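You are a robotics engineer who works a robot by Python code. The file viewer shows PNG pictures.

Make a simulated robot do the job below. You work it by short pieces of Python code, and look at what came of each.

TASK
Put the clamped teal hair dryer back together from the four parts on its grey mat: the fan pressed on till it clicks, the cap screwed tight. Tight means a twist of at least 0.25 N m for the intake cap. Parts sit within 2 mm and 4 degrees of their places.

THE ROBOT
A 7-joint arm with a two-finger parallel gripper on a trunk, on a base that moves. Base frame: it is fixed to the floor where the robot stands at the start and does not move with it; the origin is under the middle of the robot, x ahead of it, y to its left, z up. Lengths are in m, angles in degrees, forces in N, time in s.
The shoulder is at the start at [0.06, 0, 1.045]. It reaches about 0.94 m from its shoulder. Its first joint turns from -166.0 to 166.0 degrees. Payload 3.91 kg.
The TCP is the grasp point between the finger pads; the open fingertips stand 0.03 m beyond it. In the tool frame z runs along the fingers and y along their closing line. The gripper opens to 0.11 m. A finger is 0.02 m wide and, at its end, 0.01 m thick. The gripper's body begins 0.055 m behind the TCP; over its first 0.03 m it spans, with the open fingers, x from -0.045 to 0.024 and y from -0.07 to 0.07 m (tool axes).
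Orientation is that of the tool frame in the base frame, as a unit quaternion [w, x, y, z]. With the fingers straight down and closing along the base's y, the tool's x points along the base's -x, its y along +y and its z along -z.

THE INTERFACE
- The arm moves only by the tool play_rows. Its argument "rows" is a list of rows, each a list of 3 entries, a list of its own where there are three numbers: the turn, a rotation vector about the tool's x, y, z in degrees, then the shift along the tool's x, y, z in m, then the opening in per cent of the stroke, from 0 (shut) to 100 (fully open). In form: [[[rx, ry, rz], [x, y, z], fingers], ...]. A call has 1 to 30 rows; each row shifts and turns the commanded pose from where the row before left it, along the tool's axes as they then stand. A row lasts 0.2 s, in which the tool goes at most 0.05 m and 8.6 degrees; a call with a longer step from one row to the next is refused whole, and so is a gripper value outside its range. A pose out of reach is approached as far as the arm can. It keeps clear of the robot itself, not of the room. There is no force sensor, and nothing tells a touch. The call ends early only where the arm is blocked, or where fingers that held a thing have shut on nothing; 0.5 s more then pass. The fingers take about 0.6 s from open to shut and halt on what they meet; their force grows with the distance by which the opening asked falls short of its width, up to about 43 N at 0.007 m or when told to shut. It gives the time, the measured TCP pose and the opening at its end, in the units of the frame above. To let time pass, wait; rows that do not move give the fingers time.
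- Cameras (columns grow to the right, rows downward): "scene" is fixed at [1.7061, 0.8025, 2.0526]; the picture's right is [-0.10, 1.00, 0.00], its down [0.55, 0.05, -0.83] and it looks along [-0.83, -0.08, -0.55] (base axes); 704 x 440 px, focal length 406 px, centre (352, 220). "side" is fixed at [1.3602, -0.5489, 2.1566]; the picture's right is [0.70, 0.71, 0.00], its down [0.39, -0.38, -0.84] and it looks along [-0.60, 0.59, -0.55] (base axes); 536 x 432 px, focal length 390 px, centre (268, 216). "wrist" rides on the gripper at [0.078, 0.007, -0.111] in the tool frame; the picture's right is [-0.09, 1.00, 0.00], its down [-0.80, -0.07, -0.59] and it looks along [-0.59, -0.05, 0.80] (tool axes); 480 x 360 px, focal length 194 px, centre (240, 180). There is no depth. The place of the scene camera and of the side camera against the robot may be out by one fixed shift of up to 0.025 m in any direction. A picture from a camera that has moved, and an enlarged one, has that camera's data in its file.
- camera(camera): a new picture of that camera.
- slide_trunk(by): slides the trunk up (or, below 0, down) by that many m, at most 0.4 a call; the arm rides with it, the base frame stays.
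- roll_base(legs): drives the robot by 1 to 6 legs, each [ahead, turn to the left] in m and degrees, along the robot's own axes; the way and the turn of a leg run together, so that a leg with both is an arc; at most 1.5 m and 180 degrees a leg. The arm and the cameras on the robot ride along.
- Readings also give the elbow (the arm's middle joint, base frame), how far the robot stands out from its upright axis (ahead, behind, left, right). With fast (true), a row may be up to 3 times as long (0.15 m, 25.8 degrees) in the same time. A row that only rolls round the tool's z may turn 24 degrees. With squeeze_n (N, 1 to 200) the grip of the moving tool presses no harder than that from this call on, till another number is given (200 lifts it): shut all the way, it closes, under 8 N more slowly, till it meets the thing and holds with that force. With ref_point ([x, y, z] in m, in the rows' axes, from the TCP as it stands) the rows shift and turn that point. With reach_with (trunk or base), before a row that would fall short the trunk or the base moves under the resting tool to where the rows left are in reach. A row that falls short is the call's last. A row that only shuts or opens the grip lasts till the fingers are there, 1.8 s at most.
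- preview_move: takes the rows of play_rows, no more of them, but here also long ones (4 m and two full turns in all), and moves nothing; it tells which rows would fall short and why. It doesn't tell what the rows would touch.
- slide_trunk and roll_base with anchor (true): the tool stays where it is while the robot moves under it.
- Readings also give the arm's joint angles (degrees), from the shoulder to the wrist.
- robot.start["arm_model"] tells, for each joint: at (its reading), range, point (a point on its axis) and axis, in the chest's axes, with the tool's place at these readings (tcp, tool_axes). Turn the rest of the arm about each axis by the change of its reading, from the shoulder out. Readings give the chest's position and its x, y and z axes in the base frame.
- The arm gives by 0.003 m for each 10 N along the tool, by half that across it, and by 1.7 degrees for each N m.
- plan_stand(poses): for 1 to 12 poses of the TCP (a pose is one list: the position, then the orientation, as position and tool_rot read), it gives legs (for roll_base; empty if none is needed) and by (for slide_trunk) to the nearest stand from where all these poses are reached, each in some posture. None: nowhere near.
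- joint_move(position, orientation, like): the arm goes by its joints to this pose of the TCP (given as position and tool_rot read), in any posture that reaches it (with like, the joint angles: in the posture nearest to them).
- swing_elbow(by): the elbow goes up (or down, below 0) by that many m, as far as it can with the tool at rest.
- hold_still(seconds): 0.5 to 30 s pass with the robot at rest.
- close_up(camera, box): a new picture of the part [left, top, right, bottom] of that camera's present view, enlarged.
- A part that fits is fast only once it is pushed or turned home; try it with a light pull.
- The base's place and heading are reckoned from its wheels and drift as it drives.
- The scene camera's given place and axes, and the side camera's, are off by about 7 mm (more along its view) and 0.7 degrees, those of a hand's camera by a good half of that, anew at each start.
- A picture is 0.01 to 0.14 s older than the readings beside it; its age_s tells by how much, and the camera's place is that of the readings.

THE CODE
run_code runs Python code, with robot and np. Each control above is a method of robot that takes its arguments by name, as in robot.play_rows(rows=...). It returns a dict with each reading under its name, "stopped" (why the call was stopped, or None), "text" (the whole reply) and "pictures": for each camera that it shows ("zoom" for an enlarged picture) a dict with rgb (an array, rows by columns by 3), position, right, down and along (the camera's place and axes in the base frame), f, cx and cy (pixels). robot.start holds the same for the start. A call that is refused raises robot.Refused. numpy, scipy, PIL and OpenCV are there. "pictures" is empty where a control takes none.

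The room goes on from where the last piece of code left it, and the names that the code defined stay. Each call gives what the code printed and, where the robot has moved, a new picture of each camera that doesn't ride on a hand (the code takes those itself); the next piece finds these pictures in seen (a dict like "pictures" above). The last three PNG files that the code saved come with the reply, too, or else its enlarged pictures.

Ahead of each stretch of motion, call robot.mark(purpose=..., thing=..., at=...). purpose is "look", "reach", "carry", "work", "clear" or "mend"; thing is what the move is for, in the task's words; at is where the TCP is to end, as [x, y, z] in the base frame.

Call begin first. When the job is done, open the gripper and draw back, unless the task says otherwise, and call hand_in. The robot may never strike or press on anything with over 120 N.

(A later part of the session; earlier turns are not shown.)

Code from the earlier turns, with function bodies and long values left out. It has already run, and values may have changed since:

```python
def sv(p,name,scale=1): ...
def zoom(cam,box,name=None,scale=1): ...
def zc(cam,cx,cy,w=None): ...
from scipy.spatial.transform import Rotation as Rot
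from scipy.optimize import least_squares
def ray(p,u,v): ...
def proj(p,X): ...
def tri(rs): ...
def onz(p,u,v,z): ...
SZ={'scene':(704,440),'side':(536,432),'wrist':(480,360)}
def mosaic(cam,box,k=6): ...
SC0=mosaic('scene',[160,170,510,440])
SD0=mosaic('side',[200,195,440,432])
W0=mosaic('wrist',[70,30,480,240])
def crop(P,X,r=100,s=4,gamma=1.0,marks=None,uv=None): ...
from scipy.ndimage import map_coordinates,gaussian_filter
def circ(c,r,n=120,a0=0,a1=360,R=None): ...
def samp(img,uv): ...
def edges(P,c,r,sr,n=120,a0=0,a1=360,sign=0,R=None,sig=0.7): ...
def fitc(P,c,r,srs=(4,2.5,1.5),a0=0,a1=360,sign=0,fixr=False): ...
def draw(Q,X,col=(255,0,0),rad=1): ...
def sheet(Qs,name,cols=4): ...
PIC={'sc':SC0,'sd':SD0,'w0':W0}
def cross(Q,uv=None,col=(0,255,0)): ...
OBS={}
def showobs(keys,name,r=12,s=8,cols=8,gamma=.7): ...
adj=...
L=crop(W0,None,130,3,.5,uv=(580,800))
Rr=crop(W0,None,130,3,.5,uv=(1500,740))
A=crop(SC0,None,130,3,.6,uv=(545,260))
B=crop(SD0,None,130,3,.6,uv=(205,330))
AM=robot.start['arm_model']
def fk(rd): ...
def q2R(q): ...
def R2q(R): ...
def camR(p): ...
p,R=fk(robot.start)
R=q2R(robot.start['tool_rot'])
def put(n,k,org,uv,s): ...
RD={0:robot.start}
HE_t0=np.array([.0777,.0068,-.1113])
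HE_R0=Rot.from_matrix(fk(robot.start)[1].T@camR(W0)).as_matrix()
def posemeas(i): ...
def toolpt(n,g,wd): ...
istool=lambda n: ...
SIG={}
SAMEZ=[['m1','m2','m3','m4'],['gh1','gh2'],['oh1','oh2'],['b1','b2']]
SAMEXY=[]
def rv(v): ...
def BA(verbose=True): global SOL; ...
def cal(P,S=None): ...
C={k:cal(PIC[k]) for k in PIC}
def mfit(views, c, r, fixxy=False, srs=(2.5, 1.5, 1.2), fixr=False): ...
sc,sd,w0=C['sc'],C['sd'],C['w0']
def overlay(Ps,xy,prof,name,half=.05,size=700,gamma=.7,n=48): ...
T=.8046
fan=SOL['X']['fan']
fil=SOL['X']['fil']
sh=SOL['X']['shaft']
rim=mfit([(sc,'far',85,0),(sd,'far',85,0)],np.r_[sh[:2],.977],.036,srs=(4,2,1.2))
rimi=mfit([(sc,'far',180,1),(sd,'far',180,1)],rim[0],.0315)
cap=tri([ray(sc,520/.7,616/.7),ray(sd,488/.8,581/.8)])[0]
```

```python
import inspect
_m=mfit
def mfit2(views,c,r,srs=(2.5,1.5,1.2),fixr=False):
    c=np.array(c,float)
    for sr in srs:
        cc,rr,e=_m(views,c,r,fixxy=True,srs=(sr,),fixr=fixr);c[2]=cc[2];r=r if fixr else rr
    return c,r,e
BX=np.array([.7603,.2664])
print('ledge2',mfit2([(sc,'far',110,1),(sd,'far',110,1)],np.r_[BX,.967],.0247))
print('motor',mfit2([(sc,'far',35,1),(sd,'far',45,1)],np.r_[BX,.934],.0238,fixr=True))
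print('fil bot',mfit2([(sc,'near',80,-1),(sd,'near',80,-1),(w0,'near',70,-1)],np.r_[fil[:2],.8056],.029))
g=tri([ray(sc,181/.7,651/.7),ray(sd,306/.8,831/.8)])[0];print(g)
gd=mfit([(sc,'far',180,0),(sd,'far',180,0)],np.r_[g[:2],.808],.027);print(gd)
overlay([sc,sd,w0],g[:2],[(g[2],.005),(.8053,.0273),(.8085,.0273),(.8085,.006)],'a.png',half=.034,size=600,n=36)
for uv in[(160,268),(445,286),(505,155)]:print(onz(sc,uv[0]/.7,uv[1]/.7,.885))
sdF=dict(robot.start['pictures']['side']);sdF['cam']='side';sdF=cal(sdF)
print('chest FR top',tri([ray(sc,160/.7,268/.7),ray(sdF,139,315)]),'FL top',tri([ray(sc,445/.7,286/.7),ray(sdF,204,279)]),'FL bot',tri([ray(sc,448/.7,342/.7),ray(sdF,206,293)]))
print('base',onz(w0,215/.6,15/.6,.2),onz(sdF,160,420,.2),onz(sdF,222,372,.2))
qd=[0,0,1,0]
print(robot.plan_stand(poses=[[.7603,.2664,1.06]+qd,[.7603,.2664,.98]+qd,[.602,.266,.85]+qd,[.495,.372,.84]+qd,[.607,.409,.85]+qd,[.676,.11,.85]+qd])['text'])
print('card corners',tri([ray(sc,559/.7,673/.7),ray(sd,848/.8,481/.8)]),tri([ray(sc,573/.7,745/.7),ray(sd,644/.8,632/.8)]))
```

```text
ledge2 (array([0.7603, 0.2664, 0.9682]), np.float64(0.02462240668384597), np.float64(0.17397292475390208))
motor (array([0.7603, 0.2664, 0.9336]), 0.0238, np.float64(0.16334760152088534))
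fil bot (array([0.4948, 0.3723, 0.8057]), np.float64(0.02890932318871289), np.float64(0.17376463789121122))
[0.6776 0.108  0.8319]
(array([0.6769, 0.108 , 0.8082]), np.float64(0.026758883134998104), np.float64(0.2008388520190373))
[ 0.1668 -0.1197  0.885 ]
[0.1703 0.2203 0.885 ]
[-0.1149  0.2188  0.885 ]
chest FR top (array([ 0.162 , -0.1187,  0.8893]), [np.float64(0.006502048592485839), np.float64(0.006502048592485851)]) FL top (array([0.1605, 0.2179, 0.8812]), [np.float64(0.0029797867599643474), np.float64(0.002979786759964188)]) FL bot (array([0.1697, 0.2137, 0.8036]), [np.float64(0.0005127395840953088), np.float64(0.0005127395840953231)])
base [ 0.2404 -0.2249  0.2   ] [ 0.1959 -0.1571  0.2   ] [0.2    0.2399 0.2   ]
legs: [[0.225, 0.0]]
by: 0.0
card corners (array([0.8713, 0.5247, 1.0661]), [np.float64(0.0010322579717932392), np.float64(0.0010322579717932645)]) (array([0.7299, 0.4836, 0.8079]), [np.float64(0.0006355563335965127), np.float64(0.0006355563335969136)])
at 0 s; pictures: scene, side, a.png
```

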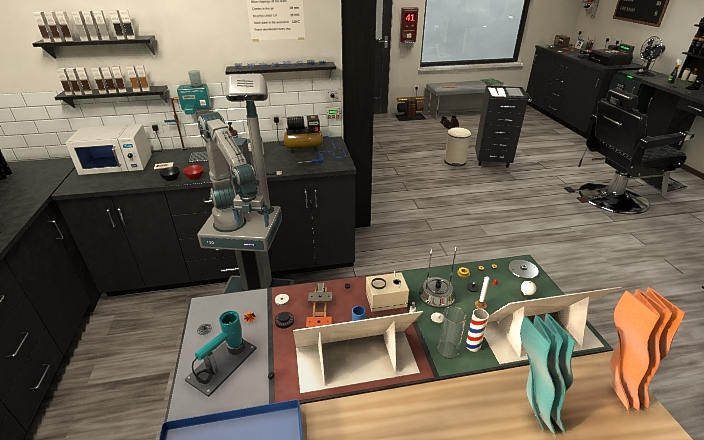

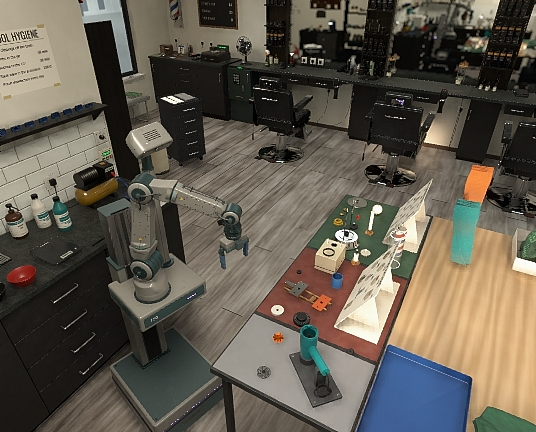

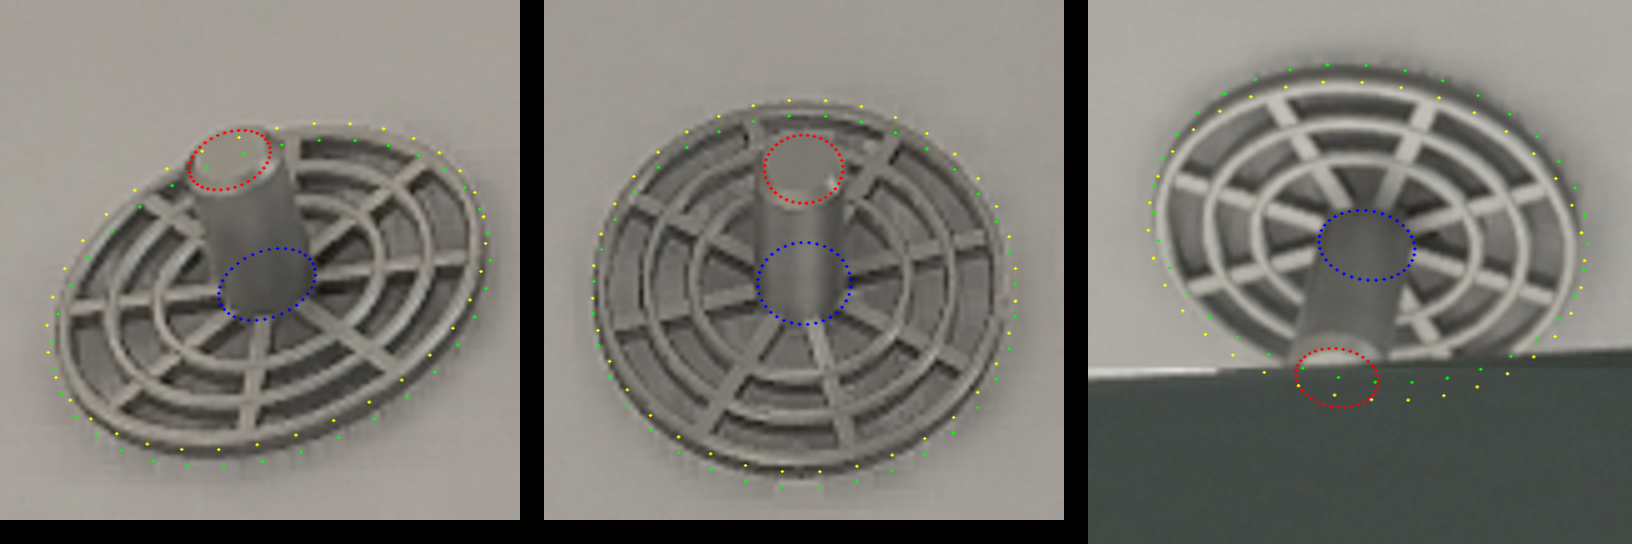

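```python
GD=np.array([.6769,.108])
robot.mark(purpose='reach',thing='fan',at=[.602,.266,.851])
r=robot.roll_base(legs=[[0.2,0]]);print(r['text']);print(fk(r))
last=r
def snap(rd,wbox=(70,30,480,240),fixed=True):
    i=max(RD)+1;RD[i]=rd
    if wbox is not None:
        P=mosaic('wrist',list(wbox));P['pose']=i;PIC['w%d'%i]=P
    if fixed:
        for k,cam in(('sc','scene'),('sd','side')):
            F=dict(robot.start['pictures'][cam]);F['cam']=cam
            u,v=proj(cal(F),np.array(rd['position'])-[0,0,.01])[0];W,H=SZ[cam]
            w=int(W/6)-1;h=2*(int(H/6)-1);x0=int(u-w/2);y0=min(int(v-h/2+25),H-h)
            P=mosaic(cam,[x0,y0,x0+w,y0+h]);P['pose']=i;PIC[k+str(i)]=P
    return i
i=snap(r);sv(PIC['w1'],'a.png',.6)
```

```text
t: 1.9
position: [0.563, 0.2469, 1.1239]
tool_rot: [-0.001, -0.001, 1.0, -0.001]
width: 0.1101
joint angles: [-30.0, 2.1, 9.2, 109.5, -0.4, 68.4, 39.4]
elbow: [0.3012, 0.0285, 1.423]
trunk travel left (down, up): [-0.49, 0.12]
robot x, y, heading: [0.1964, -0.003, 0.1]
stands out: [0.419, 0.25, 0.316, 0.258]
chest position: [0.1988, 0.0004, 1.046]
chest axes: [[1.0, 0.0021, -0.0002], [-0.0021, 1.0, -0.0002], [0.0002, 0.0002, 1.0]]
(array([0.5625, 0.2467, 1.1259]), array([[-1.    , -0.0011,  0.0006],
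       [-0.0011,  1.    , -0.0002],
       [-0.0006, -0.0002, -1.    ]]))
at 2 s; pictures: scene, side, a.png
```

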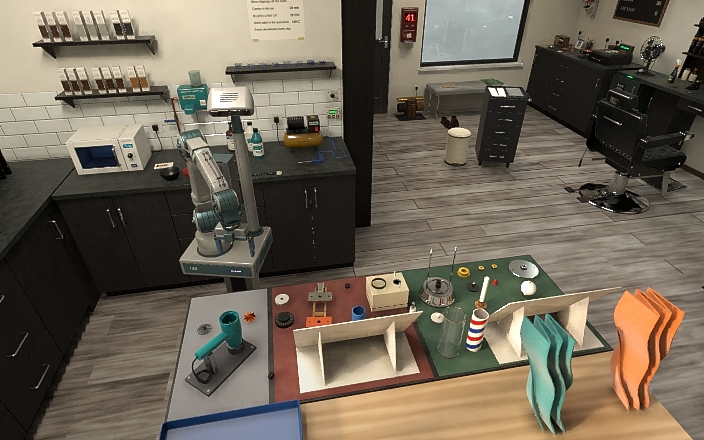

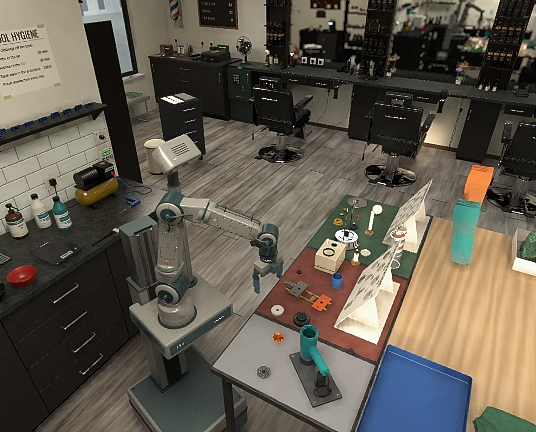

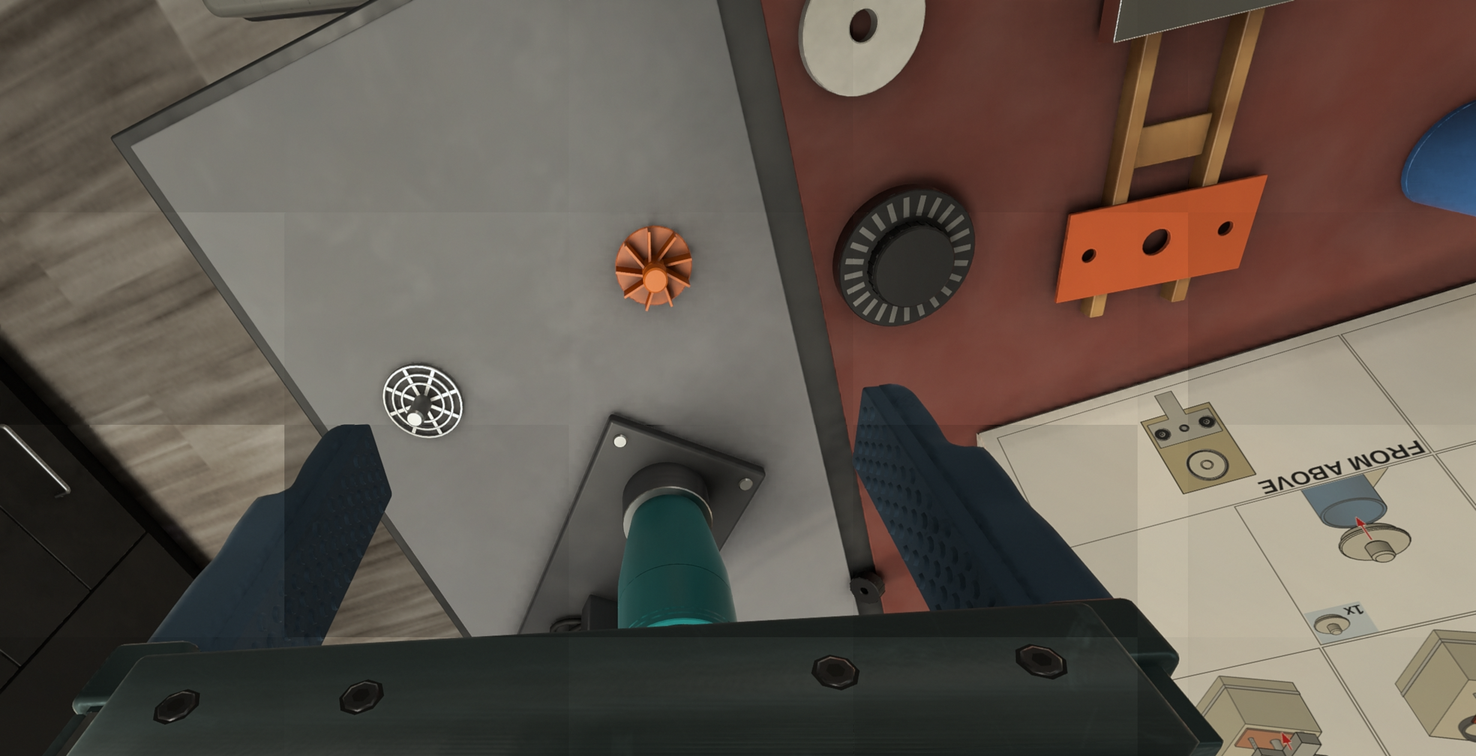

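```python
RAD=dict(gh1=(.0037,1),gh2=(.0037,1),oh1=(.0038,1),oh2=(.0038,1),fil=(.0068,1),fan=(.0068,-1),nut=(.0033,1))
def blob(P,uv,r):
    uv=np.array(uv,float);g=P['rgb'].astype(float).mean(-1)
    x0,y0=int(uv[0])-16,int(uv[1])-16;a=g[y0:y0+33,x0:x0+33]
    bg=np.median(a[9:24,9:24]);d=np.minimum(abs(a-bg)/bg,.45)
    yy,xx=np.mgrid[0:33,0:33];xx=xx+x0+.5;yy=yy+y0+.5
    for it in range(8):
        w=np.clip(r+1.5-np.hypot(xx-uv[0],yy-uv[1]),0,1)*np.maximum(d-.2,0)
        uv=np.array([(w*xx).sum(),(w*yy).sum()])/max(w.sum(),1e-9)
    return uv
def track(k,names):
    P=cal(PIC[k]);out=[]
    for n in names:
        if istool(n):
            i=PIC[k]['pose'];p,R=SOL['pose'][i][:2] if i in SOL['pose'] else posemeas(i)
            X=p+R@toolpt(n,SOL['g'],RD[i]['width']);OBS[n,k]=blob(P,proj(P,X)[0],.0025*P['f']/((X-P['position'])@P['along']))
        else:
            f=fitc(P,SOL['X'][n],RAD[n][0],srs=(6,3,2,1.5) if P['cam']=='wrist' else (2,1.5),sign=RAD[n][1]);OBS[n,k]=f['uv']
            print(n,k,np.round((f['c']-SOL['X'][n])*1e3,2),round(f['r'],4),round(f['rms'],2))
        out.append((n,k))
    return out
SOL['X']['cap']=mfit([(sc,'near',80,0),(sd,'near',80,0),(w0,-120,50,0)],np.r_[.6068,.4092,.8338],.0205)[0];print(SOL['X']['cap'])
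ks=track('w1',['oh1','oh2','fil','fan'])+track('sc1',['sA','sC','sD'])+track('sd1',['sA','sB','sD'])
OBS['m1','w1']=np.array([131,146])/.6;ks.append(('m1','w1'))
showobs(ks,'a.png',r=24,s=5,cols=6)
```

```text
[0.6066 0.4096 0.8334]
oh1 w1 [ 2.08 -0.5   0.  ] 0.0038 0.1
oh2 w1 [ 2.09 -0.49  0.  ] 0.0037 0.1
fil w1 [ 1.76 -0.47  0.  ] 0.0066 0.08
fan w1 [ 1.4  -0.76  0.  ] 0.0066 0.26
at 2 s; pictures: a.png
```

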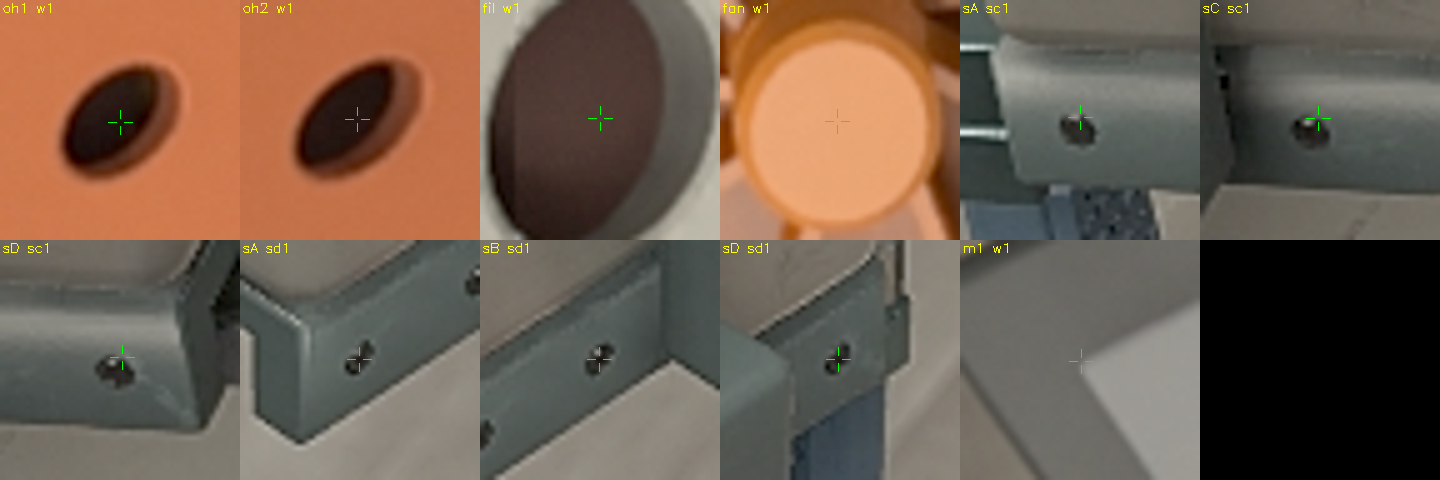

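```python
def ring(P,c,r,sign,R=None,sr=5,ds=.06,a0=0,a1=360):
    uv0=proj(P,c)[0];uv=proj(P,circ(c,r,48,a0,a1,R));t=proj(P,circ(c,r,48,a0+.1,a1+.1,R))-uv
    nn=np.c_[t[:,1],-t[:,0]];nn/=np.linalg.norm(nn,axis=1)[:,None];d=uv-uv0;nn*=np.sign((nn*d).sum(1))[:,None]
    m=int(abs(d).max()*1.3+sr+8);x0=max(0,int(uv0[0])-m);y0=max(0,int(uv0[1])-m)
    g=gaussian_filter(np.sqrt(P['rgb'][y0:y0+2*m,x0:x0+2*m].astype(float).mean(-1)),.7)
    def score(q):
        q=np.atleast_2d(q);pts=uv0-[x0,y0]+q[:,None,:2]+d[None]*(1+q[:,2,None,None])-.5
        a=pts+nn*.8;b=pts-nn*.8
        v=(map_coordinates(g,[a[...,1],a[...,0]],order=1,mode='nearest')-map_coordinates(g,[b[...,1],b[...,0]],order=1,mode='nearest'))
        v=abs(v) if sign==0 else sign*v
        return (np.sign(v)*np.log1p(abs(v)*3)).mean(1)
    best=np.zeros(3)
    for s,n,dd in((sr,int(sr*3)+1,ds),(.8,9,ds/3),(.2,9,ds/10)):
        G=np.stack(np.meshgrid(np.linspace(-s,s,n),np.linspace(-s,s,n),np.linspace(-dd,dd,7)),-1).reshape(-1,3)+best
        sc_=score(G);best=G[sc_.argmax()]
    return uv0+best[:2],r*(1+best[2]),sc_.max(),best[:2]
RAD=dict(gh1=(.0037,1),gh2=(.0037,1),oh1=(.0038,1),oh2=(.0038,1),fil=(.0068,1),fan=(.0063,-1),nut=(.0033,1),b1=(.0047,-1),b2=(.0047,-1),b3=(.0047,-1),b4=(.0047,-1),rim=(.0297,1))
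RX=np.array([[0,0,1],[1,0,0],[0,1,0.]])
def track(k,names,sr=None):
    P=cal(PIC[k]);out=[]
    for n in names:
        if istool(n):
            i=PIC[k]['pose'];p,R=SOL['pose'][i][:2] if i in SOL['pose'] else posemeas(i)
            f=ring(P,p+R@toolpt(n,SOL['g'],RD[i]['width']),.0024,1,R@RX,sr=sr or 4)
        else: f=ring(P,SOL['X'][n],*RAD[n],sr=sr or (9 if P['cam']=='wrist' else 3),ds=.03)
        OBS[n,k]=f[0];print(n,k,round(f[1],4),round(f[2],2),np.round(f[3],2));out.append((n,k))
    return out
SOL['X']['rim']=np.r_[BX,.9773]
SOL['X']['b3']=onz(sc,387/.7,742.5/.7,.8193);SOL['X']['b4']=onz(sd,446/.8,770/.8,.8193)
ks=track('w1',['oh1','oh2','fil','fan','b3','b4'])+track('sc1',['sA','sC','sD'])+track('sd1',['sA','sB','sD'])+track('sc',['sA','sC','sD','fan','b3','rim'])+track('sd',['sA','sB','sD','fan','b4','rim'])+track('w0',['fan'])
OBS['m1','w1']=np.array([131,146])/.6+np.array([-1,4])/5
SAMEZ[3]=['b1','b2','b3','b4'];SAMEXY=[['rim','shaft']]
showobs(ks,'a.png',r=24,s=4,cols=8)
src='''
def BA(verbose=True):
    global SOL
    names=sorted({n for n,k in OBS if not istool(n)})
    names=[n for n in names if sum(1 for m,k in OBS if m==n)>1]
    poses=sorted({PIC[k]['pose'] for n,k in OBS}); PM={i:posemeas(i) for i in poses}
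    X0=np.array([tri([ray(cal(PIC[k]),*uv) for (m,k),uv in OBS.items() if m==n])[0] for n in names])
    x0=np.r_[SOL['scene'],SOL['side'],SOL['he'],SOL['sh'],np.zeros(3),[.0455,.025,.0226,-.0626,.01],np.zeros(7*len(poses)),X0.ravel()]
    def unpack(x):
        S=dict(scene=x[0:6],side=x[6:12],he=x[12:18],sh=x[18:21],fs=dict(zip(('scene','side','wrist'),x[21:24])),g=x[24:29])
        d=x[29:29+7*len(poses)].reshape(-1,7);S['d']=d
        S['pose']={i:(PM[i][0]+d[j,:3],rv(d[j,3:6])@PM[i][1],RD[i]['width']+d[j,6]) for j,i in enumerate(poses)}
        S['X']=dict(zip(names,x[29+7*len(poses):].reshape(-1,3)));return S
    keys=[(n,k) for n,k in OBS if istool(n) or n in names]
    PS=np.tile([.0005,.0005,.0005,.0013,.0013,.0013,.0002],(len(poses),1));PS[0,[0,1,5]]=[.004,.004,.006]
    def res(x):
        S=unpack(x);C={k:cal(PIC[k],S) for k in {k for n,k in keys}};o=[]
        for n,k in keys:
            if istool(n): p,R,wd=S['pose'][PIC[k]['pose']];X=p+R@toolpt(n,S['g'],wd)
            else: X=S['X'][n]
            w=PIC[k]['cam']=='wrist'
            o.append((proj(C[k],X)[0]-OBS[n,k])/SIG.get((n,k),(1.5 if w else (.6 if n[0]=='f' else .3)) if istool(n) else (.5 if w else .3)))
        for c in('scene','side'): o+=[(S[c][:3]-S['sh'])/.007,S[c][3:]/np.radians(.6)]
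        o+=[S['sh']/.02,S['he'][:3]/.003,S['he'][3:]/np.radians(.4),x[21:24]/.002,(S['g']-x0[24:29])/[.003,.003,.005,.005,.0005]]
        o+=[(S['d']/PS).ravel()]
        for gp in SAMEZ: o+=[np.diff([S['X'][n][2] for n in gp])/.0002]
        for gp in SAMEXY: o+=[np.diff([S['X'][n][:2] for n in gp],axis=0).ravel()/.0001]
        return np.concatenate(o)
    q=least_squares(res,x0,x_scale=1e-3,loss='soft_l1',f_scale=2,max_nfev=15)
    SOL=unpack(q.x);sd=np.sqrt(np.diag(np.linalg.inv(q.jac.T@q.jac)))
    print('cost',q.cost,len(q.fun)-len(q.x))
    if verbose:
        for c in('scene','side','he'):print(c,SOL[c][:3]*1e3,np.degrees(SOL[c][3:]))
        print('he sd',sd[12:15]*1e3,np.degrees(sd[15:18]));print(SOL['fs'],SOL['g']);print(SOL['d']*1e3)
        for n,s in zip(names,sd[29+7*len(poses):].reshape(-1,3)):
            if n in('fan','fil','rim','shaft','m1','cap','gd'):print(n,SOL['X'][n],np.round(s*1e3,2))
    for j,k in enumerate(keys):
        if abs(q.fun[2*j:2*j+2]).max()>2.5:print('big',k,q.fun[2*j:2*j+2])
'''
exec(src);BA()
```

```text
oh1 w1 0.0037 2.29 [-3.47  6.48]
oh2 w1 0.0037 2.2 [-4.13  6.8 ]
fil w1 0.0065 2.37 [-2.38  7.62]
fan w1 0.006 1.52 [-1.82  6.63]
b3 w1 0.0047 1.76 [-1.77  4.18]
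b4 w1 0.0045 2.06 [-2.9  4.9]
sA sc1 0.0022 2.1 [ 2.35 -1.33]
sC sc1 0.0023 1.81 [ 1.8  -2.05]
sD sc1 0.0022 1.93 [ 1.85 -2.05]
sA sd1 0.0022 1.98 [-1.63 -0.82]
sB sd1 0.0022 1.92 [-1.8  -1.08]
sD sd1 0.0022 1.92 [-2.   -0.82]
sA sc 0.0022 2.23 [-0.05  0.15]
sC sc 0.0022 1.98 [-0.35  0.2 ]
sD sc 0.0022 2.11 [-0.42  0.1 ]
fan sc 0.0065 1.07 [0.48 0.75]
b3 sc 0.0045 1.77 [0.28 1.57]
rim sc 0.0296 2.14 [-0.03  0.03]
sA sd 0.0022 1.95 [0.05 0.05]
sB sd 0.0022 2.09 [0.1 0. ]
sD sd 0.0022 1.89 [-0.2   0.25]
fan sd 0.0066 1.27 [0.33 0.13]
b4 sd 0.0045 1.51 [-0.02  1.35]
rim sd 0.0296 1.98 [-0.13 -0.03]
fan w0 0.0066 1.14 [-0.02 -0.43]
cost 19.993748833165174 108
scene [ -6.4537 -10.1926 -18.0876] [-0.2507  0.0057  0.1729]
side [ -2.8705   3.8673 -24.3127] [ 0.289  0.12  -0.148]
he [ 0.3416  0.1595 -0.6683] [ 0.3644 -0.2502 -0.1264]
he sd [0.3493 0.1065 0.3742] [0.0386 0.0859 0.059 ]
{'scene': np.float64(-0.0009399728597389715), 'side': np.float64(0.0002606264794585672), 'wrist': np.float64(-0.0017600094274419548)} [ 0.0455  0.0249  0.0226 -0.0626  0.0096]
[[ 1.9015 -0.3924  0.3102  0.9998 -0.1622 -0.7182  0.1001]
 [-0.0262  0.0079 -0.2975  0.6708 -0.4843  0.0252  0.    ]]
fan [0.6042 0.2658 0.8333] [0.66 0.55 0.99]
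fil [0.4967 0.3719 0.8165] [0.73 0.66 1.02]
m1 [ 0.5176 -0.0162  0.8046] [0.82 0.95 1.03]
rim [0.7624 0.266  0.9771] [0.77 0.61 0.75]
shaft [0.7625 0.266  0.953 ] [0.77 0.61 0.79]
at 2 s; pictures: a.png
```

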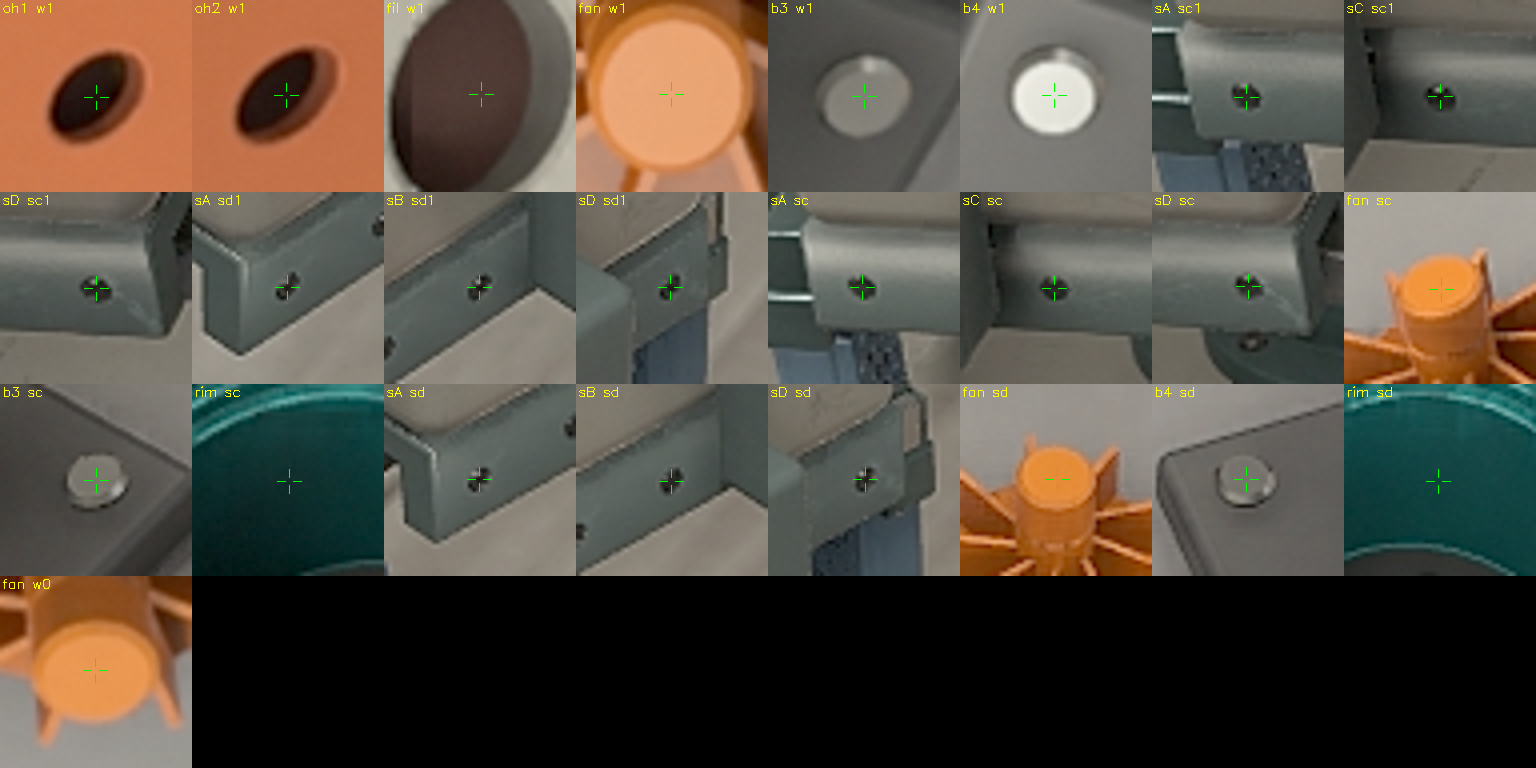

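```python
RDOWN=np.diag([-1.,1,-1])
def Ryaw(a): return rv([0,0,np.radians(a)])@RDOWN
CMD=dict(p=posemeas(1)[0],R=fk(RD[1])[1],g=100.)
CMD['R']=Rot.from_matrix(CMD['R']).as_matrix()
LOG=[]
def pct(w): return w/.11*100
def rows_for(poses):
    rows=[];p,R=CMD['p'],CMD['R']
    for p2,R2,g in poses:
        rows.append([np.degrees(Rot.from_matrix(R.T@R2).as_rotvec()).round(4).tolist(),(R.T@(p2-p)).round(6).tolist(),float(round(g,2))]);p,R=p2,R2
    return rows
def path(pts,R=None,g=None,v=.2,gs=(0,1),n=None,blend=.04,w=30):
    P=[CMD['p']]+[np.array(p,float) for p in pts];R=CMD['R'] if R is None else R;g=CMD['g'] if g is None else g
    D=[P[0]]
    for i in range(1,len(P)-1):
        a,b=P[i-1]-P[i],P[i+1]-P[i];la,lb=np.linalg.norm(a),np.linalg.norm(b)
        A=P[i]+a/la*min(blend,la*.5);B=P[i]+b/lb*min(blend,lb*.5)
        D+=[(1-t)**2*A+2*t*(1-t)*P[i]+t*t*B for t in np.linspace(0,1,12)]
    D=np.array(D+[P[-1]]);s=np.r_[0,np.cumsum(np.linalg.norm(np.diff(D,axis=0),axis=1))]
    rot=Rot.from_matrix(R@CMD['R'].T).as_rotvec()
    n=n or int(max(2,np.ceil(1.4*max(s[-1]/v,np.degrees(np.linalg.norm(rot))/w)/.2)))
    tt=(np.arange(n)+.5)/n;vel=np.sin(np.clip(np.minimum(tt,1-tt)/.35,0,1)*np.pi/2);u=np.cumsum(vel)/vel.sum()
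    return [(np.array([np.interp(x*s[-1],s,D[:,k]) for k in range(3)]),rv(rot*x)@CMD['R'],CMD['g']+(g-CMD['g'])*np.clip((x-gs[0])/(gs[1]-gs[0]),0,1)) for x in u]
def play(poses,**kw):
    global last
    r=robot.play_rows(rows=rows_for(poses),**kw);last=r
    CMD['p'],CMD['R'],CMD['g']=poses[-1]
    p1,R1=fk(r);R2=q2R(r['tool_rot']);LOG.append((dict(CMD),r))
    e=lambda R:np.round(np.degrees(Rot.from_matrix(R@CMD['R'].T).as_rotvec()),2)
    print('stopped',r['stopped'],'| t',r['t'],'cmd',CMD['p'],'w',r['width'],'\n  read-cmd',np.round((r['position']-CMD['p'])*1e3,1),e(R2),'fk-cmd',np.round((p1-CMD['p'])*1e3,1),e(R1),'\n  q',r['joint angles'],'chest',r['chest position'])
    return r
ps=path([[.6042,.2658,.95],[.6042,.2658,.876]],RDOWN,pct(.03),gs=(0,.8))
print(robot.preview_move(rows=rows_for(ps))['text'])
r=play(ps);print(r['text'])
i=snap(r,(100,0,416,236));sv(PIC['w2'],'a.png',.7)
```

```text
every row is in reach
stopped None | t 4.1 cmd [0.6042 0.2658 0.876 ] w 0.0298 
  read-cmd [-1.5 -0.4 -2. ] [0.23 0.11 0.11] fk-cmd [-1.3  0.1  0.7] [0.16 0.21 0.11] 
  q [-31.6, 29.4, 7.0, 119.0, -6.0, 32.0, 42.8] chest [0.1987, 0.0004, 1.046]
t: 4.1
position: [0.6027, 0.2654, 0.874]
tool_rot: [-0.001, -0.001, 1.0, 0.002]
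width: 0.0298
joint angles: [-31.6, 29.4, 7.0, 119.0, -6.0, 32.0, 42.8]
elbow: [0.4444, 0.1178, 1.357]
joints allow a turn about the tool's z of: [190.0, -270.0]
trunk travel left (down, up): [-0.49, 0.12]
robot x, y, heading: [0.1964, -0.003, 0.1]
stands out: [0.465, 0.25, 0.324, 0.258]
chest position: [0.1987, 0.0004, 1.046]
chest axes: [[1.0, 0.0018, 0.0], [-0.0018, 1.0, -0.0002], [0.0, 0.0002, 1.0]]
at 4 s; pictures: scene, side, a.png
```

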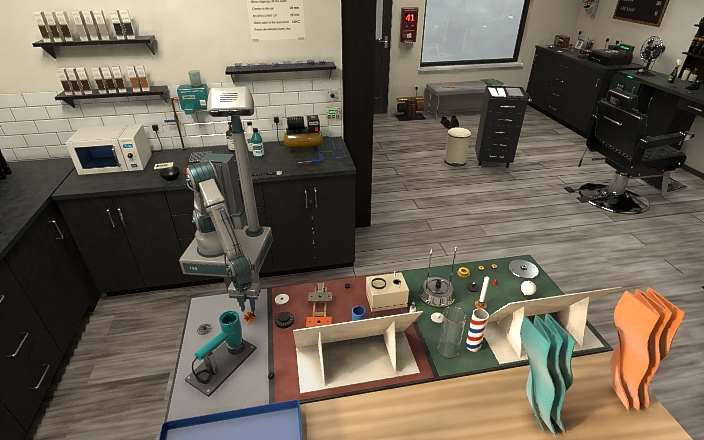

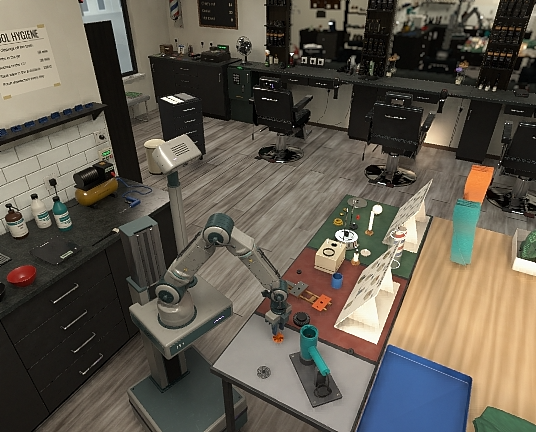

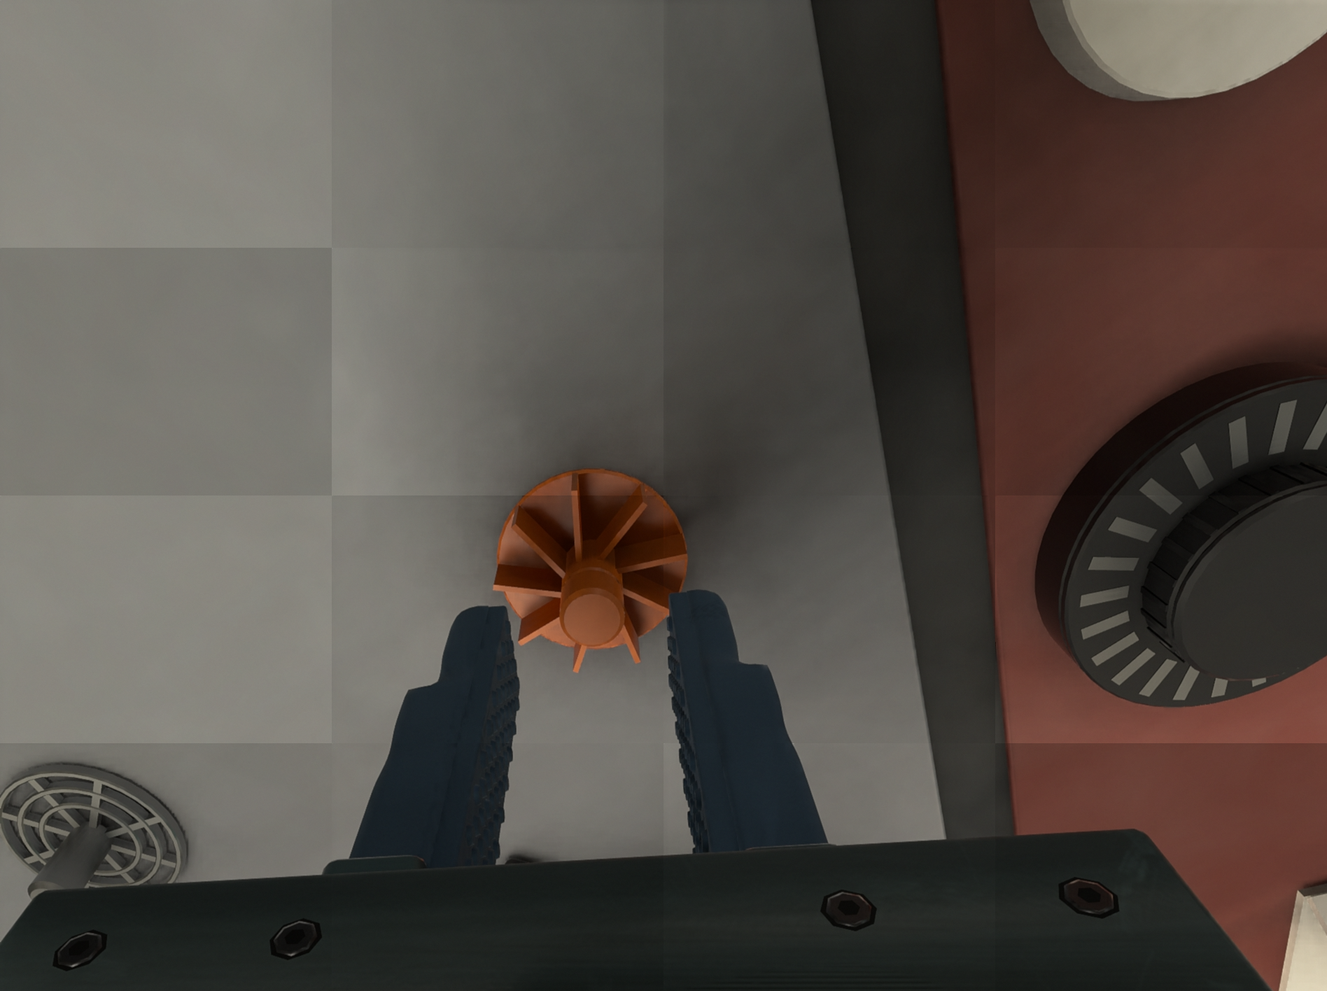

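```python
ks=track('w2',['fan'],sr=14)+track('sc2',['sA','sC','sD'])+track('sd2',['sA','sB','sD'])
C={k:cal(PIC[k]) for k in PIC}
f=mfit([(C['sc'],'near',80,0),(C['sd'],'near',80,0),(C['w0'],-120,50,0),(C['w1'],'near',80,0)],np.r_[.6087,.4092,.8334],.0205);print(f)
showobs(ks,'a.png',r=50,s=2,cols=8)
BA()
C={k:cal(PIC[k]) for k in PIC}
fan=SOL['X']['fan']
print('disc',mfit([(C[k],'near',70,1) for k in('sc','sd','w0','w1','w2')],np.r_[fan[:2],.8055],.022,srs=(5,3,2)))
overlay([C['w2']],fan[:2],[(fan[2],.0063),(.8055,.022),(.807,.022),(.8195,.0215),(.8195,.007),(.8245,.007)],'b.png',half=.032,size=1200,n=36)
Q=crop(PIC['w2'],None,250,3,.5,uv=(850,960));sv(Q,'c.png')
print(SOL['pose'][2])
```

```text
fan w2 0.0065 0.58 [ 4.35 -1.43]
sA sc2 0.0022 1.75 [-1.53 -2.2 ]
sC sc2 0.0023 1.61 [-1.33 -1.95]
sD sc2 0.0022 1.86 [-1.23 -1.6 ]
sA sd2 0.0024 1.85 [ 0. -2.]
sB sd2 0.0023 2.1 [ 0.15 -2.05]
sD sd2 0.0022 1.67 [ 0.15 -1.63]
(array([0.6088, 0.4093, 0.833 ]), np.float64(0.02029339350144615), np.float64(0.29276250632816786))
cost 30.428628185857 122
scene [ -2.9896  -8.669  -14.8561] [-0.2204 -0.0043  0.1907]
side [  0.3541   2.6357 -21.9623] [ 0.2915  0.1349 -0.1053]
he [ 1.1776  0.1546 -1.3846] [ 0.3625 -0.3469 -0.1399]
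he sd [0.3081 0.1038 0.399 ] [0.0386 0.0691 0.057 ]
{'scene': np.float64(-0.0006543514753464639), 'side': np.float64(-2.4574607121818773e-05), 'wrist': np.float64(-0.0006682629348744697)} [ 0.0456  0.025   0.0232 -0.0632  0.0096]
[[ 1.2569 -0.3168 -0.1     1.2064 -0.1162 -0.3808  0.4685]
 [-0.0773  0.1671 -0.6381  0.9528 -0.604   0.2927 -0.    ]
 [ 0.0586 -0.1601  0.8494 -1.3199  1.0407 -0.2558  0.    ]]
fan [0.6047 0.2661 0.8326] [0.43 0.39 0.67]
fil [0.4967 0.3725 0.8156] [0.5  0.5  0.73]
m1 [ 0.518  -0.0167  0.8036] [0.6  0.79 0.74]
rim [0.7634 0.2663 0.9768] [0.61 0.45 0.55]
shaft [0.7634 0.2663 0.9526] [0.61 0.45 0.57]
disc (array([0.6035, 0.2672, 0.8016]), np.float64(0.02026493403482226), np.float64(0.4568207139343101))
(array([0.6029, 0.2655, 0.8762]), array([[-1.    , -0.0017, -0.0039],
       [-0.0017,  1.    ,  0.002 ],
       [ 0.0039,  0.0021, -1.    ]]), np.float64(0.0298))
at 4 s; pictures: a.png, b.png, c.png
```

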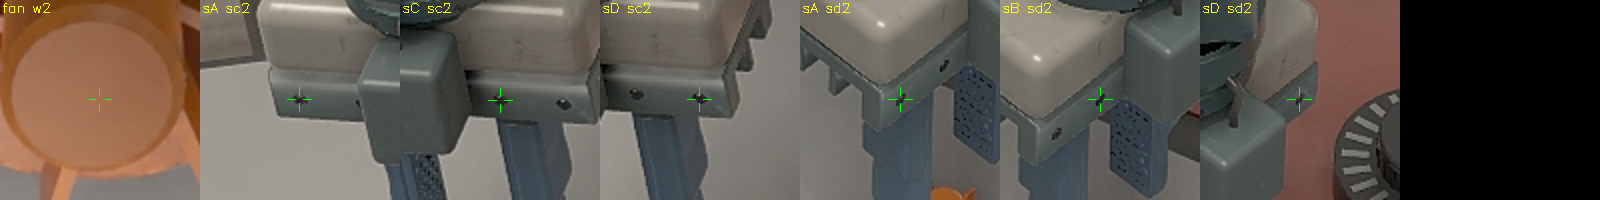

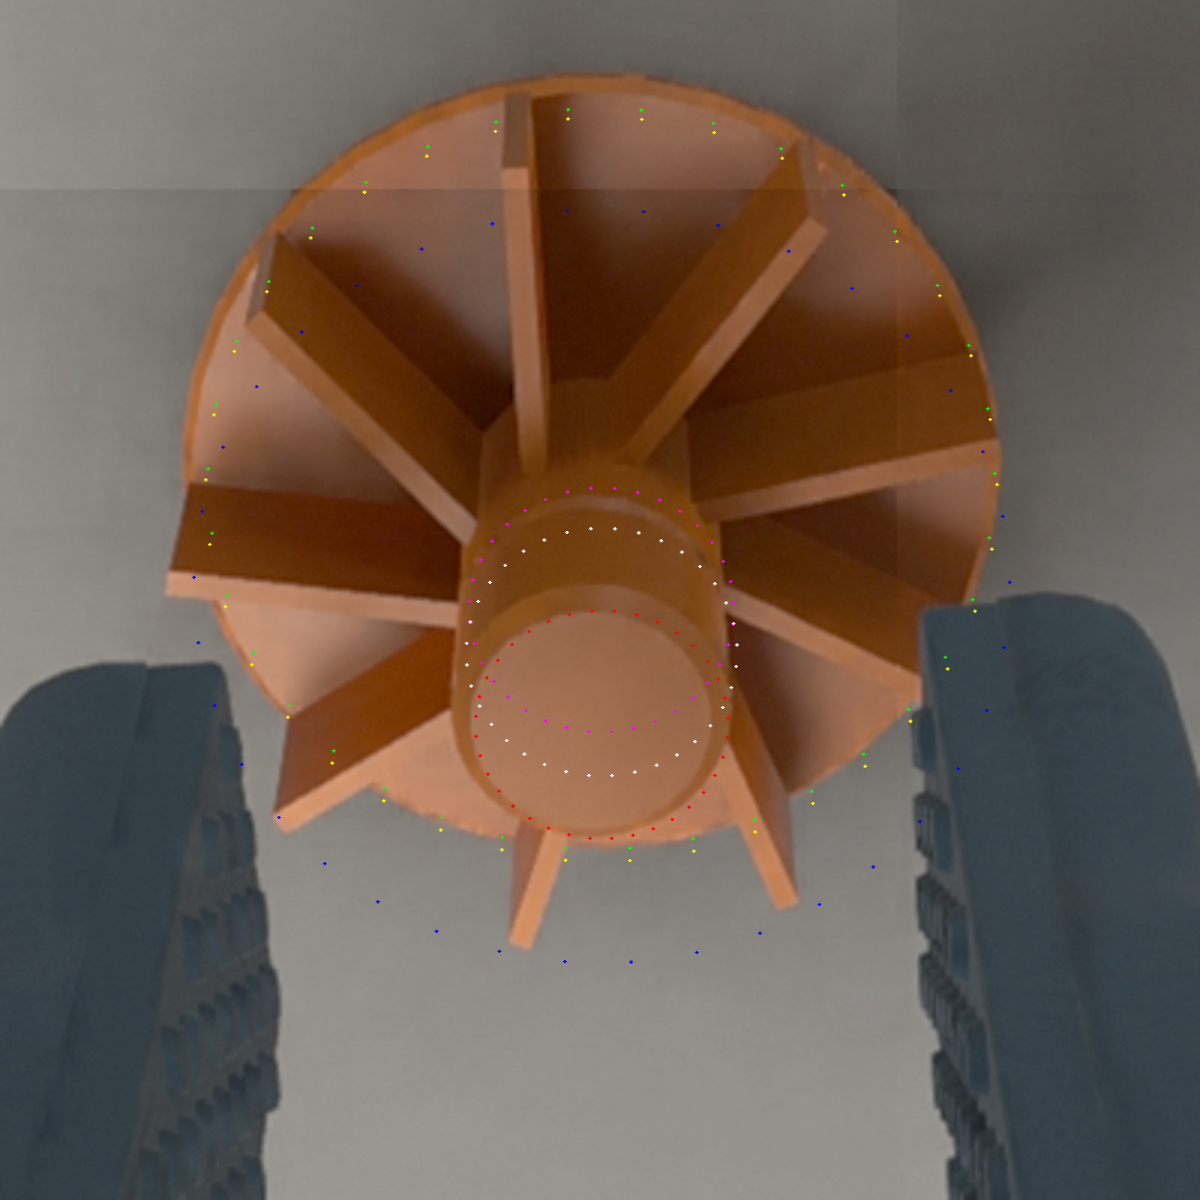

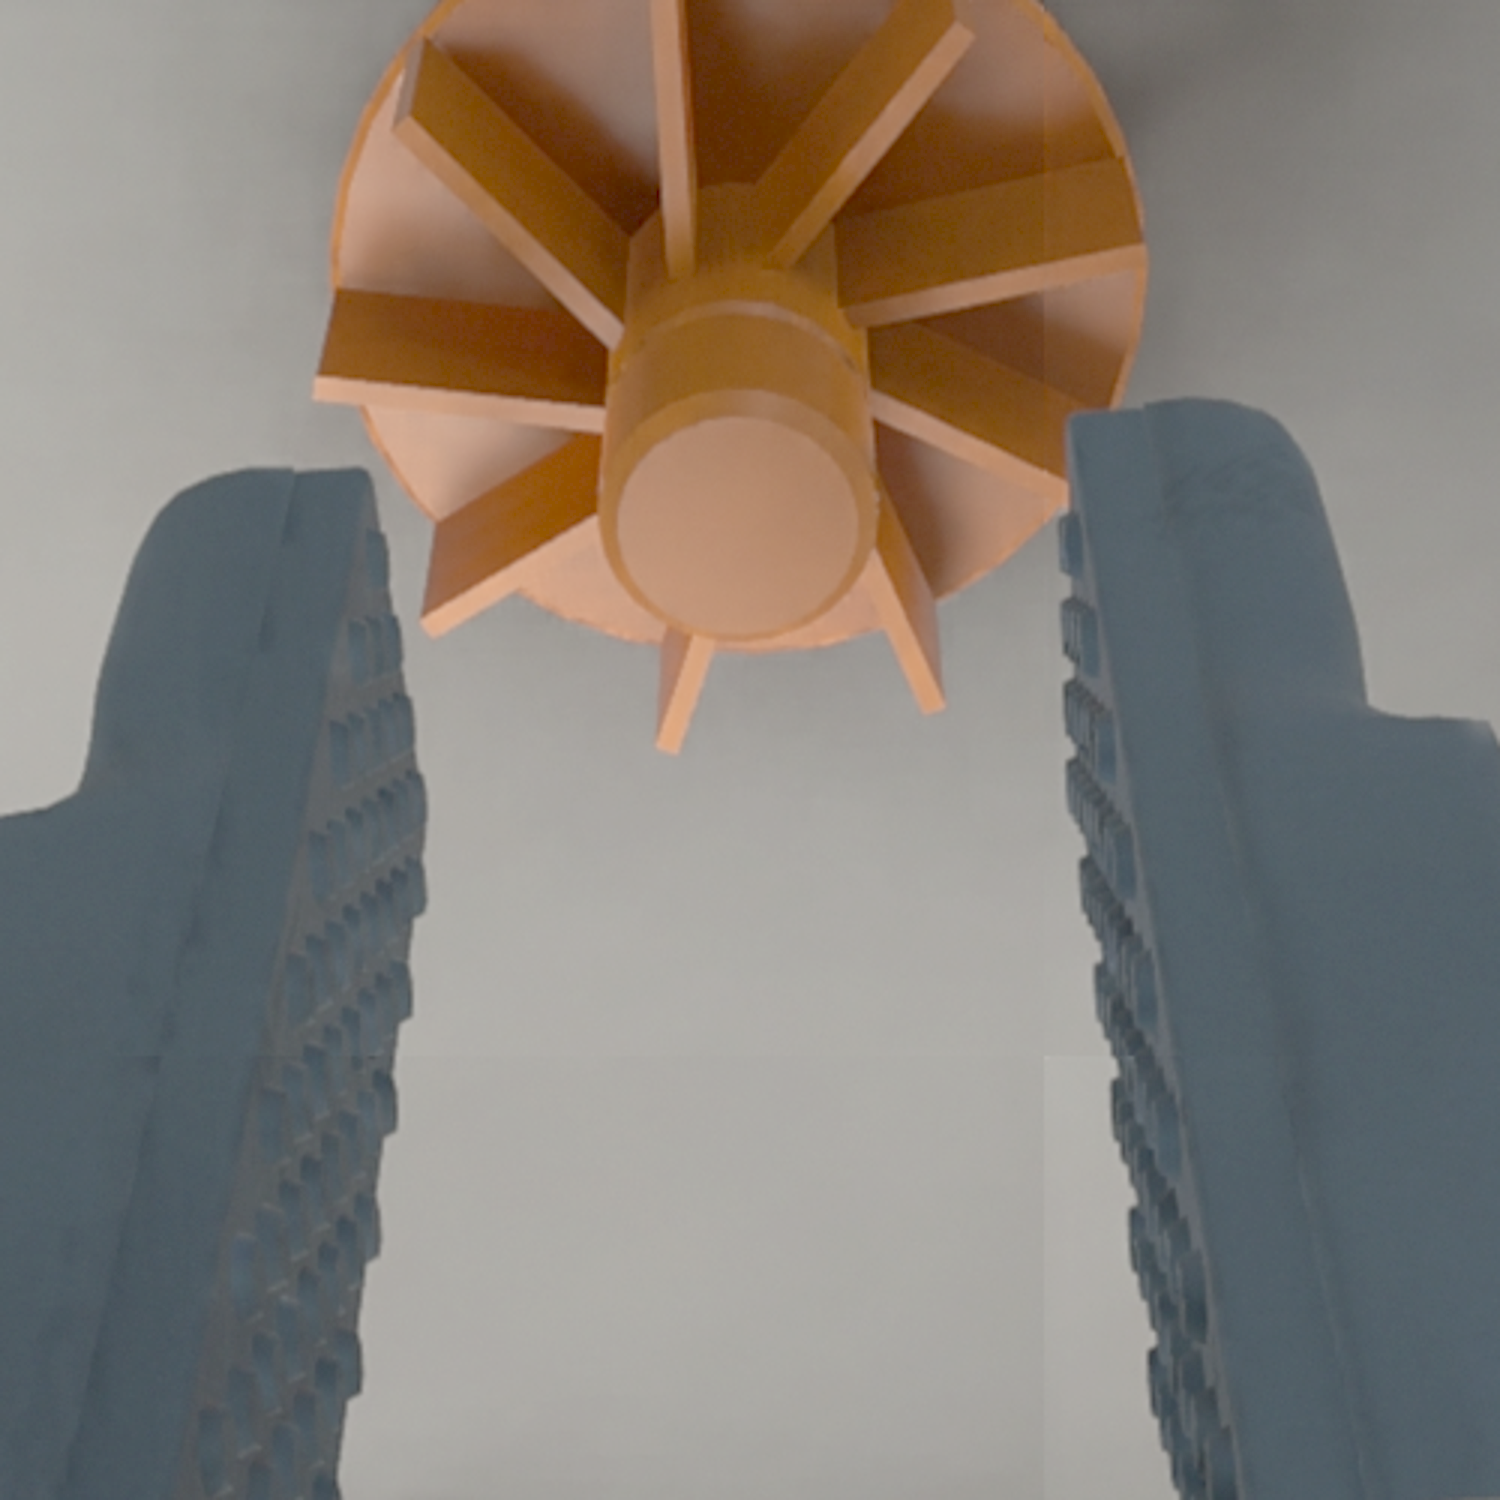

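```python
RAD['fan']=(.006,-1)
ks=track('w2',['fan'],sr=8)+track('w1',['fan'],sr=3)+track('w0',['fan'],sr=3)+track('sc',['fan'],sr=2)+track('sd',['fan'],sr=2)
put('fLp','w2',(600,710),(369,465),3);put('fRp','w2',(600,710),(1067,413),3)
# the visible pad face lies a little behind its knobs
_tp=toolpt
def toolpt(n,g,wd): return _tp(n,g,wd+.001)
showobs(ks,'a.png',r=50,s=3,cols=8)
BA()
C={k:cal(PIC[k]) for k in PIC}
fan=SOL['X']['fan'];T=SOL['X']['m1'][2]
overlay([C['w2']],fan[:2],[(fan[2],.006),(T+.001,.0225),(T+.0025,.0225),(T+.015,.022),(T+.015,.007),(T+.019,.007)],'b.png',half=.032,size=1200,n=36)
overlay([C['sc2'],C['sd2'],C['w1']],fan[:2],[(fan[2],.006),(T+.001,.0225),(T+.0025,.0225),(T+.015,.022),(T+.015,.007),(T+.019,.007)],'c.png',half=.032,size=600,n=36)
print(SOL['pose'][2])
```

```text
fan w2 0.006 1.03 [-3.85 -1.48]
fan w1 0.006 1.53 [-0.48 -0.08]
fan w0 0.0061 1.03 [-0.48  1.77]
fan sc 0.0063 1.06 [0.72 0.52]
fan sd 0.0063 1.19 [-0.1 -0.2]
cost 30.663817765768858 126
scene [  0.751   -5.7485 -11.3001] [-0.2334  0.0012  0.2274]
side [  3.5597   0.523  -17.7383] [ 0.276   0.1387 -0.0614]
he [ 1.2011  0.1595 -1.9274] [ 0.3494 -0.285  -0.1542]
he sd [0.2731 0.103  0.3146] [0.0371 0.0676 0.0563]
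{'scene': np.float64(-0.0006882658770480651), 'side': np.float64(-0.00031929346294583917), 'wrist': np.float64(-0.0008601745209146895)} [ 0.0457  0.0251  0.0231 -0.0635  0.0097]
[[ 0.2978 -0.5909  0.1456  0.8182  0.1213 -0.1901  0.0524]
 [-0.1987  0.0215 -0.3826  0.405  -0.4837  0.6806 -0.    ]
 [ 0.1924 -0.0108  0.227   0.4505  0.5807 -0.7247  0.2066]]
fan [0.6046 0.2658 0.8319] [0.43 0.38 0.53]
fil [0.496  0.3727 0.8146] [0.49 0.46 0.58]
m1 [ 0.5175 -0.018   0.8026] [0.61 0.66 0.58]
rim [0.7638 0.2663 0.9765] [0.54 0.45 0.49]
shaft [0.7638 0.2664 0.9523] [0.54 0.45 0.5 ]
big ('fan', 'sc') [-3.484  -1.7184]
(array([0.603 , 0.2656, 0.8756]), array([[-1.    , -0.0012, -0.0034],
       [-0.0012,  1.    ,  0.0038],
       [ 0.0034,  0.0038, -1.    ]]), np.float64(0.030006577659906105))
at 4 s; pictures: b.png, c.png
```

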